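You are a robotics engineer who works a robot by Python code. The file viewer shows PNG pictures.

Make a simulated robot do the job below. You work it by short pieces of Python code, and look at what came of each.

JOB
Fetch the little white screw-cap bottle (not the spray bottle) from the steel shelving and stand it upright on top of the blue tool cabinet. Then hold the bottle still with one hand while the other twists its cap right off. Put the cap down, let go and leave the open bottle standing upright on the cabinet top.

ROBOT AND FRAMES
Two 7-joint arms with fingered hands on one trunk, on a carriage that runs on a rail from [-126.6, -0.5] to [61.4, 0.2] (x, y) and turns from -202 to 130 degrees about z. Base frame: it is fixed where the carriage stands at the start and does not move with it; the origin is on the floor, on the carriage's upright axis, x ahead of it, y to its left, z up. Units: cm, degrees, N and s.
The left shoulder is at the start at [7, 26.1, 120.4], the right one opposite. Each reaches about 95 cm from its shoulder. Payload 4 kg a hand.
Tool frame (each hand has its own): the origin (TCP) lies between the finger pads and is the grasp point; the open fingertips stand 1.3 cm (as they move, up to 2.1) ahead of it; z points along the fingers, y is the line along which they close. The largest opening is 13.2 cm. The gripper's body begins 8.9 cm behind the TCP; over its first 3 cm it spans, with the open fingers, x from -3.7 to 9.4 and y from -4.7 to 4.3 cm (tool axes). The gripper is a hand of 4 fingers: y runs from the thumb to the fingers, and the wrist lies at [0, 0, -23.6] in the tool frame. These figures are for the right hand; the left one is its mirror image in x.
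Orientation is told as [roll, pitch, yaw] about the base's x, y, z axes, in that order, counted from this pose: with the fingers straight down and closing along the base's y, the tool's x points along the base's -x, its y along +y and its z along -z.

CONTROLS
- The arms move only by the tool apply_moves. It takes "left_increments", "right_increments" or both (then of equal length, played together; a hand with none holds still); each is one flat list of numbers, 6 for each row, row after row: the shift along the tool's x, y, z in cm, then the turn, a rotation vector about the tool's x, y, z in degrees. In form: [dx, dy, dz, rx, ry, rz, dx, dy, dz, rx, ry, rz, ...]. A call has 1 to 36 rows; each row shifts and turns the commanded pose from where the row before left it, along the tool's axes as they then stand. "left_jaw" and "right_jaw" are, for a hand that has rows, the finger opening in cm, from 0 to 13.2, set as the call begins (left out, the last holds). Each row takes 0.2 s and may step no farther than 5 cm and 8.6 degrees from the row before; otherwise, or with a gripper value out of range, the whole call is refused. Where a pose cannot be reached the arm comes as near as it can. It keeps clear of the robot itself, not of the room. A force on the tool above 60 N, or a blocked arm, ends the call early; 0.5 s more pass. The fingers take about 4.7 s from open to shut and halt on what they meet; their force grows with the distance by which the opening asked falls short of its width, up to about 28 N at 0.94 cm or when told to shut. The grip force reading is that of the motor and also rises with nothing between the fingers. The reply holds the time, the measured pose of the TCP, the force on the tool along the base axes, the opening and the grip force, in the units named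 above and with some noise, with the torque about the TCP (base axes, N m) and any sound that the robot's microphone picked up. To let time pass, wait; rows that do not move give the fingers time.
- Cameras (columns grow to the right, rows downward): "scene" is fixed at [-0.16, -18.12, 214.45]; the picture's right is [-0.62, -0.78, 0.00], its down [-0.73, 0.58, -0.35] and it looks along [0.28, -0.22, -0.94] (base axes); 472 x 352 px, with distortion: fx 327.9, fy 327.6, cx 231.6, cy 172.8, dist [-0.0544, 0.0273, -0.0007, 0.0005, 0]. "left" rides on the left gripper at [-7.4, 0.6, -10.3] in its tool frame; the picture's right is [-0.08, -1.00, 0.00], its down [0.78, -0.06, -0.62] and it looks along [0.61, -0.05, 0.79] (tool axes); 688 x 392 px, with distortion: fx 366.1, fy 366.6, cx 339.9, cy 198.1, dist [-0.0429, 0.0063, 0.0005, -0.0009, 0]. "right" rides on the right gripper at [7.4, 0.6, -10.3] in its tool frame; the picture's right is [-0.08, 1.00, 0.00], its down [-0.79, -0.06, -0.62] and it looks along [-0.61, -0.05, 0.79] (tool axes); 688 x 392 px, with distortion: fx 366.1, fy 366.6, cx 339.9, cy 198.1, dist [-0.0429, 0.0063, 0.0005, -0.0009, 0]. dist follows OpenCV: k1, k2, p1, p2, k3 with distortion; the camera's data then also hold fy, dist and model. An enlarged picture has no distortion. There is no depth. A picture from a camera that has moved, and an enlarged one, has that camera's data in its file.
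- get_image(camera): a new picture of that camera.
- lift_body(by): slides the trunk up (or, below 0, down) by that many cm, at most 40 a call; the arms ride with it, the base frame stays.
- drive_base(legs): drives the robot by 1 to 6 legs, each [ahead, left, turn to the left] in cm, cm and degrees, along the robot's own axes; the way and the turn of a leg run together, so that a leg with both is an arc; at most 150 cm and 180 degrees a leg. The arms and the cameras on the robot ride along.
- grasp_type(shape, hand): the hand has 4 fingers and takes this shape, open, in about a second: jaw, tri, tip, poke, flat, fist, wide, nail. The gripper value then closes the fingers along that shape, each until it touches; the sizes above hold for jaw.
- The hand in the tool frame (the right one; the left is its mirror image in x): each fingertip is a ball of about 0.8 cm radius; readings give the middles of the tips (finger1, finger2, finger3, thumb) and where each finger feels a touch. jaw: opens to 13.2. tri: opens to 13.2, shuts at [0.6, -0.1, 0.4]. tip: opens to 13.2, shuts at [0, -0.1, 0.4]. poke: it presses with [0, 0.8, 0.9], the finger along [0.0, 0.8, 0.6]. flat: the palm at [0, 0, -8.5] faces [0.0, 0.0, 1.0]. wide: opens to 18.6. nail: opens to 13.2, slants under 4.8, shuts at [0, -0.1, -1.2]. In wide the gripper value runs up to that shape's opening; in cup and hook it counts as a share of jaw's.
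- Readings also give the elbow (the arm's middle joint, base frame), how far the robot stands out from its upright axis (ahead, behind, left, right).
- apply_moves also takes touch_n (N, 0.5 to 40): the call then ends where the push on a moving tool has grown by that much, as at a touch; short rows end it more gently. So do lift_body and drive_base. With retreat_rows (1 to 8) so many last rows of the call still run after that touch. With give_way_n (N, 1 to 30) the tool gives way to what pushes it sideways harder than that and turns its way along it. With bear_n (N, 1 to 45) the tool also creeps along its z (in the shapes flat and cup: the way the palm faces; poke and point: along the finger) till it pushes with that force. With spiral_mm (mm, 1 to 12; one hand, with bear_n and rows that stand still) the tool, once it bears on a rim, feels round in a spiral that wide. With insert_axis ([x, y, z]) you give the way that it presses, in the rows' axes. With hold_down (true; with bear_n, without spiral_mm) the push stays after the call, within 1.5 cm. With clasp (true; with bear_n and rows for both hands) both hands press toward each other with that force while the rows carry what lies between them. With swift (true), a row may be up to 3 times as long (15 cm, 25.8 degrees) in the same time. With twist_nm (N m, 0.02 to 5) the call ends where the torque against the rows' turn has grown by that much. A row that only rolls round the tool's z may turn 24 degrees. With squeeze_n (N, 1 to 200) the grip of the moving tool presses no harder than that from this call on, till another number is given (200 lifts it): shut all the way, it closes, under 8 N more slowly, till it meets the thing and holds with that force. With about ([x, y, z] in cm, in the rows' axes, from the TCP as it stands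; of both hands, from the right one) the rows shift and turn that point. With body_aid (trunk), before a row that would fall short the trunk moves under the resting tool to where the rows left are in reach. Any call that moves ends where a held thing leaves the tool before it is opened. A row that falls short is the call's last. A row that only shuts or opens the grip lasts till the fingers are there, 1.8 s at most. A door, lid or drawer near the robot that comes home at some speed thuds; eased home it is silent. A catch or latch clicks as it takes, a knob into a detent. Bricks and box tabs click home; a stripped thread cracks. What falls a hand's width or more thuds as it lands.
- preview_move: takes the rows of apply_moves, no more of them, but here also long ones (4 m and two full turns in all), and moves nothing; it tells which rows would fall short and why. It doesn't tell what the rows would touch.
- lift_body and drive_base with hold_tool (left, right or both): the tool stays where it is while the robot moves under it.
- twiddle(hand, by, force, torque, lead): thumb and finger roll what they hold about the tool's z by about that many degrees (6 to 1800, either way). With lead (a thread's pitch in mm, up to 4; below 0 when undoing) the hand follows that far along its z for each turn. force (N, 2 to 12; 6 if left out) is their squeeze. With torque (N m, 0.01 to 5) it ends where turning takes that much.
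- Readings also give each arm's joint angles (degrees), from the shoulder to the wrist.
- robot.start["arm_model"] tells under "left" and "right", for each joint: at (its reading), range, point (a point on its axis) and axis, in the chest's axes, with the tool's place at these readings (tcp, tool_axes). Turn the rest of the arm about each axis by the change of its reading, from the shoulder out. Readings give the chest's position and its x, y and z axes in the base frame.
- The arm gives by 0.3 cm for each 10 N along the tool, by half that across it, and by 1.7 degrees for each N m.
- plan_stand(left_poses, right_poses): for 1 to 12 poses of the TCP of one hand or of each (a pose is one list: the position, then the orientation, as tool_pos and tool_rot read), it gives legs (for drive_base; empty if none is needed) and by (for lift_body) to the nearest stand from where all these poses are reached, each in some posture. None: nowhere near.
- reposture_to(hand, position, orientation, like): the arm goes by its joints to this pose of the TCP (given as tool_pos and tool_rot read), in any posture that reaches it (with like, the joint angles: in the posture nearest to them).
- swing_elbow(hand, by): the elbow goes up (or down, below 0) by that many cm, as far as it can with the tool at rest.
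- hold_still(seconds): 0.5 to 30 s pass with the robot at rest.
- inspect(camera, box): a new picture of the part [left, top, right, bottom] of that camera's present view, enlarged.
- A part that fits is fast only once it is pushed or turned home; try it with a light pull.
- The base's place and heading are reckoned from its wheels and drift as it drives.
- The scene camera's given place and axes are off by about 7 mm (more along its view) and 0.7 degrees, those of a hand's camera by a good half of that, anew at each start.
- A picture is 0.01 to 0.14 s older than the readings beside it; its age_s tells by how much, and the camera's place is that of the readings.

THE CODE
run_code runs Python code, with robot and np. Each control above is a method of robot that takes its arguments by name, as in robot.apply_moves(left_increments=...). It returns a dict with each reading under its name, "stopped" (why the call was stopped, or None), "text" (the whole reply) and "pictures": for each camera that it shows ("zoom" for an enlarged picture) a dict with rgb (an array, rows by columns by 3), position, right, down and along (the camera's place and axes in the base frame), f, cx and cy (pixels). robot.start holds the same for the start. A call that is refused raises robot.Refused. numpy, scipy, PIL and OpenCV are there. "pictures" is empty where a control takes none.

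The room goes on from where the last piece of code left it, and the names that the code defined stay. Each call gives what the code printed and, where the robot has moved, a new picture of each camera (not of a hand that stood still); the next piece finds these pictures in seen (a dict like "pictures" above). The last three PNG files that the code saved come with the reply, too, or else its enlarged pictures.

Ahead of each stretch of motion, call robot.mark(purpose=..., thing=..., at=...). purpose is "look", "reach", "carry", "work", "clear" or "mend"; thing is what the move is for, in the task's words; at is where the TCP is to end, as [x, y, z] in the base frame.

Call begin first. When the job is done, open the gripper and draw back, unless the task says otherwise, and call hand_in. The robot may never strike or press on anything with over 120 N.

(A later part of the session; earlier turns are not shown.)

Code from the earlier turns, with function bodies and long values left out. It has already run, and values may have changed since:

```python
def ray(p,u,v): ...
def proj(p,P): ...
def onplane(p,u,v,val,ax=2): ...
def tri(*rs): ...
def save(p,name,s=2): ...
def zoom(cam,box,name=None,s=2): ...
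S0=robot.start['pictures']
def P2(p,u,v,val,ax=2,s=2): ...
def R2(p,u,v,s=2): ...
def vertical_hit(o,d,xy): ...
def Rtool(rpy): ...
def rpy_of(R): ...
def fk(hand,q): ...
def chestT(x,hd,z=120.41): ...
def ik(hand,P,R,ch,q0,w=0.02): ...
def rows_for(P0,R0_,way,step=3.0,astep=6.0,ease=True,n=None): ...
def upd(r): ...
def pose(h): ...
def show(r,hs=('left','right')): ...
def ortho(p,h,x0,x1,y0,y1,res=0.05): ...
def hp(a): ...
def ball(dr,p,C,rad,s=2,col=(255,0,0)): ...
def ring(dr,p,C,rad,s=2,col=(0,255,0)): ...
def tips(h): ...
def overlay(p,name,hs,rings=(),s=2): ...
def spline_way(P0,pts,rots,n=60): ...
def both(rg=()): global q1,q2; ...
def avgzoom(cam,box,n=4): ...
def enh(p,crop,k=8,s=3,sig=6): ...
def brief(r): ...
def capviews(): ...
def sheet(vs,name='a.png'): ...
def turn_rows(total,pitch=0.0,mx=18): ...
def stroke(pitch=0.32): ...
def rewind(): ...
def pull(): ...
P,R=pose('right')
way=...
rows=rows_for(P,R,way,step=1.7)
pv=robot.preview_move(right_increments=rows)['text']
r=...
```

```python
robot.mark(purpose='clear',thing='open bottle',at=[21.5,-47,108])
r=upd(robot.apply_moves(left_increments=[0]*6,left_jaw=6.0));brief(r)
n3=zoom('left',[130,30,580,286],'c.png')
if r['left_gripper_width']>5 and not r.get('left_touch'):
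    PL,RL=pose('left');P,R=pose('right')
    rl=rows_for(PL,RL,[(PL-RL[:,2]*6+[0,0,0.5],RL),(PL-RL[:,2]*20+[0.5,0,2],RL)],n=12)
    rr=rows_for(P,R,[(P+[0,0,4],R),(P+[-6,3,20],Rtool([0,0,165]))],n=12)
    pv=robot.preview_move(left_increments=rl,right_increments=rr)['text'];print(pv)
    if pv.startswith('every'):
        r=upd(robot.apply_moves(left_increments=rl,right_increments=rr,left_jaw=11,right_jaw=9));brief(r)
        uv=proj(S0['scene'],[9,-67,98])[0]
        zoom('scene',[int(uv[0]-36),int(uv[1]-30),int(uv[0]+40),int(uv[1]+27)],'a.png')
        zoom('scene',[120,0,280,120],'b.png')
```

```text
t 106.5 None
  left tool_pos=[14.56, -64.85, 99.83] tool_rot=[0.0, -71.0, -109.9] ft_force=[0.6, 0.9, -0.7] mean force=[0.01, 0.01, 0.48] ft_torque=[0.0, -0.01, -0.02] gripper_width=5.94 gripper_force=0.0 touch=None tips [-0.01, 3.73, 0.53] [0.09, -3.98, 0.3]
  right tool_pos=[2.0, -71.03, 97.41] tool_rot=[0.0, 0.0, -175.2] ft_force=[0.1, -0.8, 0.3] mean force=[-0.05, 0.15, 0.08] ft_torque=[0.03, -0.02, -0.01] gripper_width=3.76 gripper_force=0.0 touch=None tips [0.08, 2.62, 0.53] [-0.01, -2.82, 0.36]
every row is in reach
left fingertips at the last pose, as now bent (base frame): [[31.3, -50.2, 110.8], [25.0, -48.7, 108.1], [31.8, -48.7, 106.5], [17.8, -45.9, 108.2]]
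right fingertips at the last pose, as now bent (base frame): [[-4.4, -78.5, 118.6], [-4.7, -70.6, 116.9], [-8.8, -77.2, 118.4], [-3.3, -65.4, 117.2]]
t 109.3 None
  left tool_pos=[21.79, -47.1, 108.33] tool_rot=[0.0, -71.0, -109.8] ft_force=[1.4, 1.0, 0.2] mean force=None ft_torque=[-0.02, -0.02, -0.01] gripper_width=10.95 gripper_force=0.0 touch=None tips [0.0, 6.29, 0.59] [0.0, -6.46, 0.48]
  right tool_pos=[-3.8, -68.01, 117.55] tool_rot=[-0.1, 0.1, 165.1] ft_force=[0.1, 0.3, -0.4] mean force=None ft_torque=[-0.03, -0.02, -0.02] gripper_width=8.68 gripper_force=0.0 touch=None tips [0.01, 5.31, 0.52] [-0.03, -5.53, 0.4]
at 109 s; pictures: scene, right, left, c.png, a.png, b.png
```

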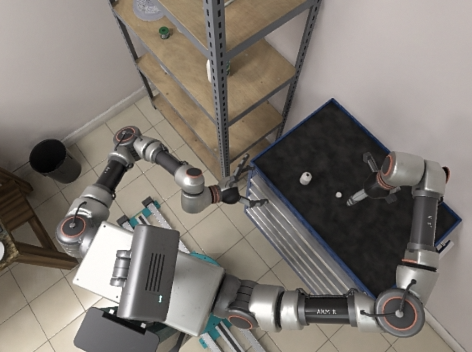

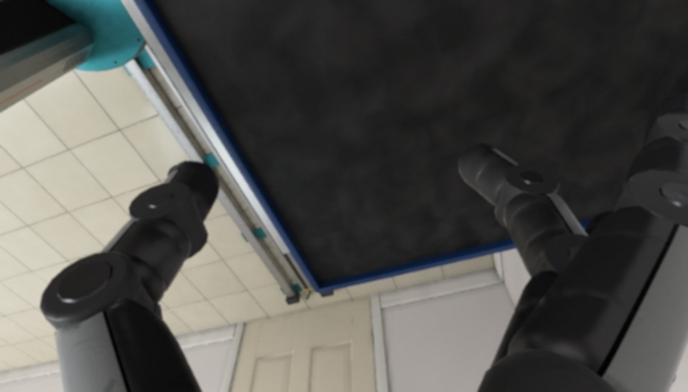

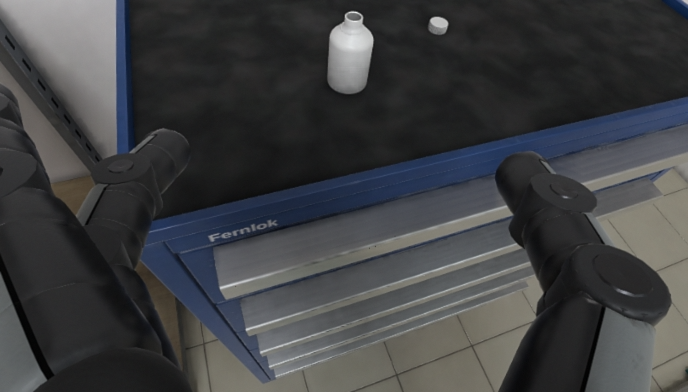

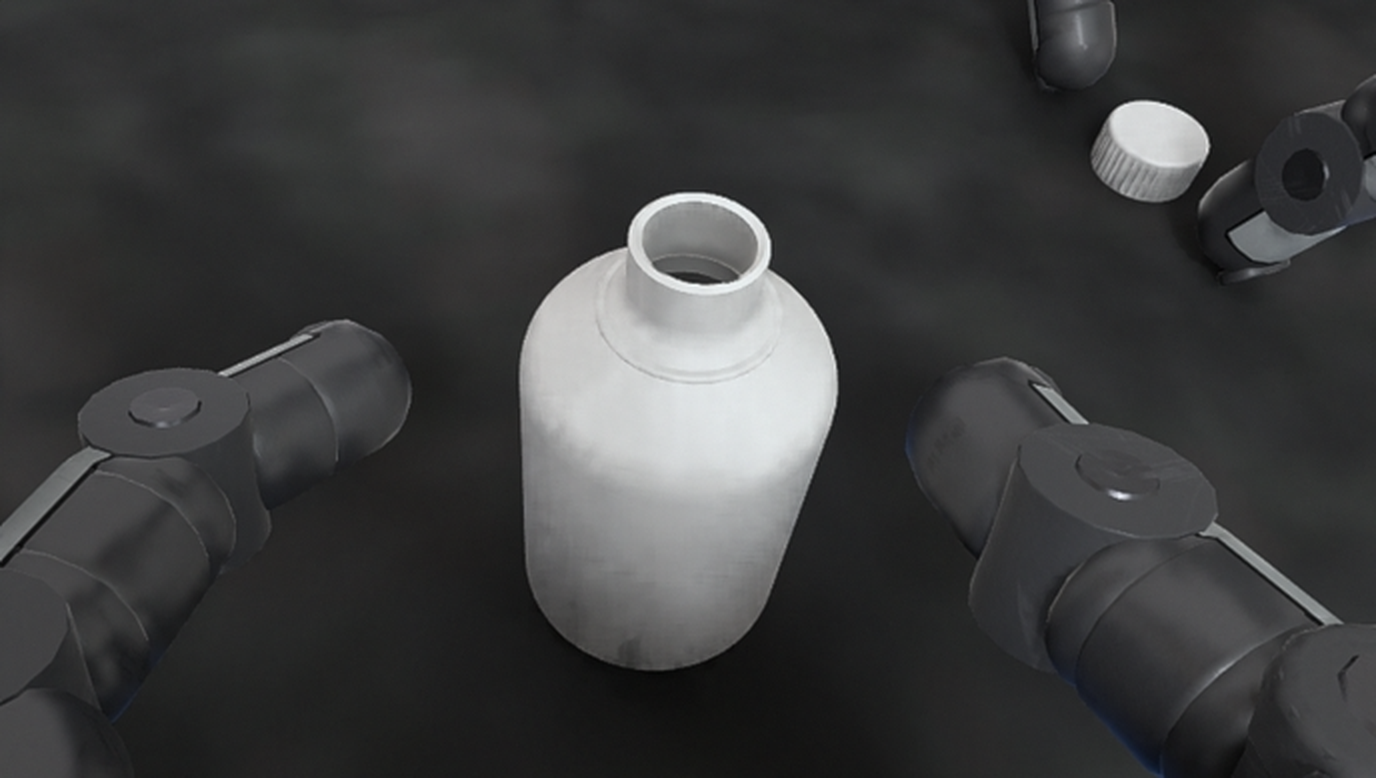

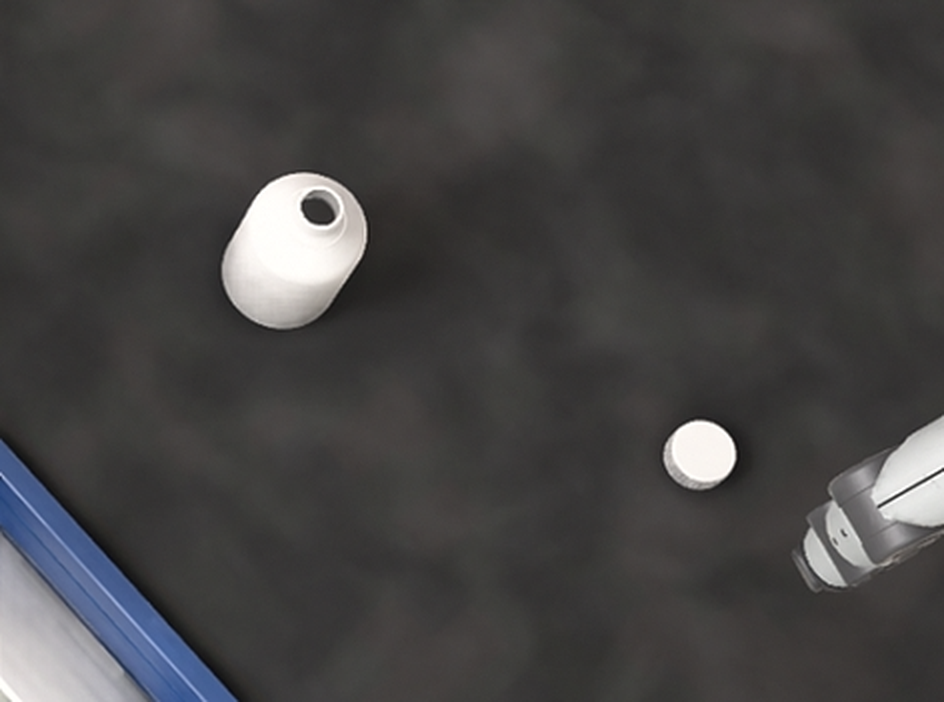

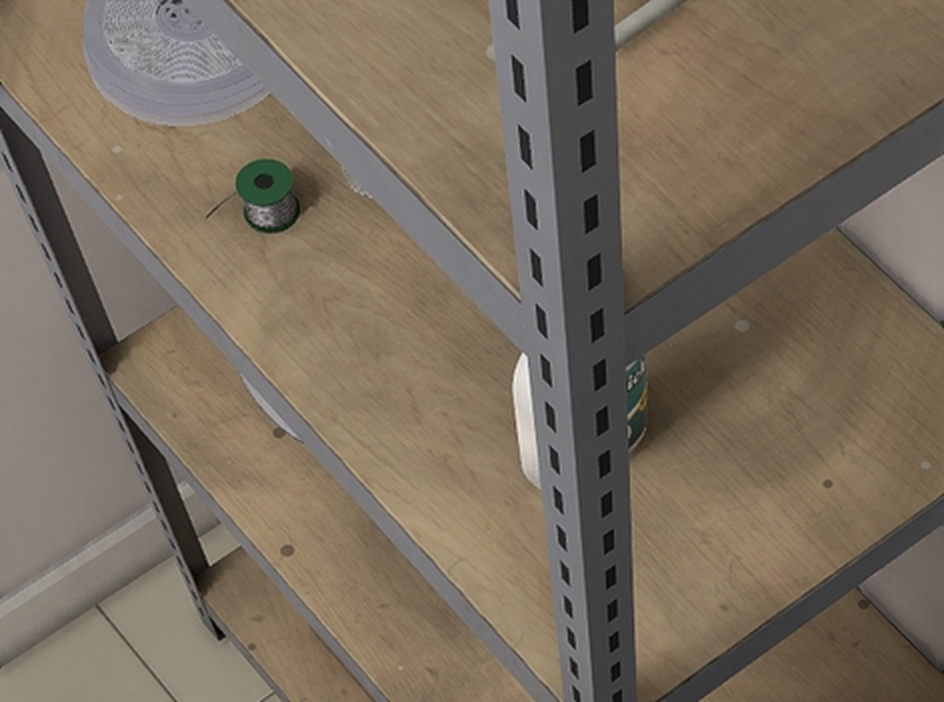

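Request:
hand_in()

```text
Handed in.
```

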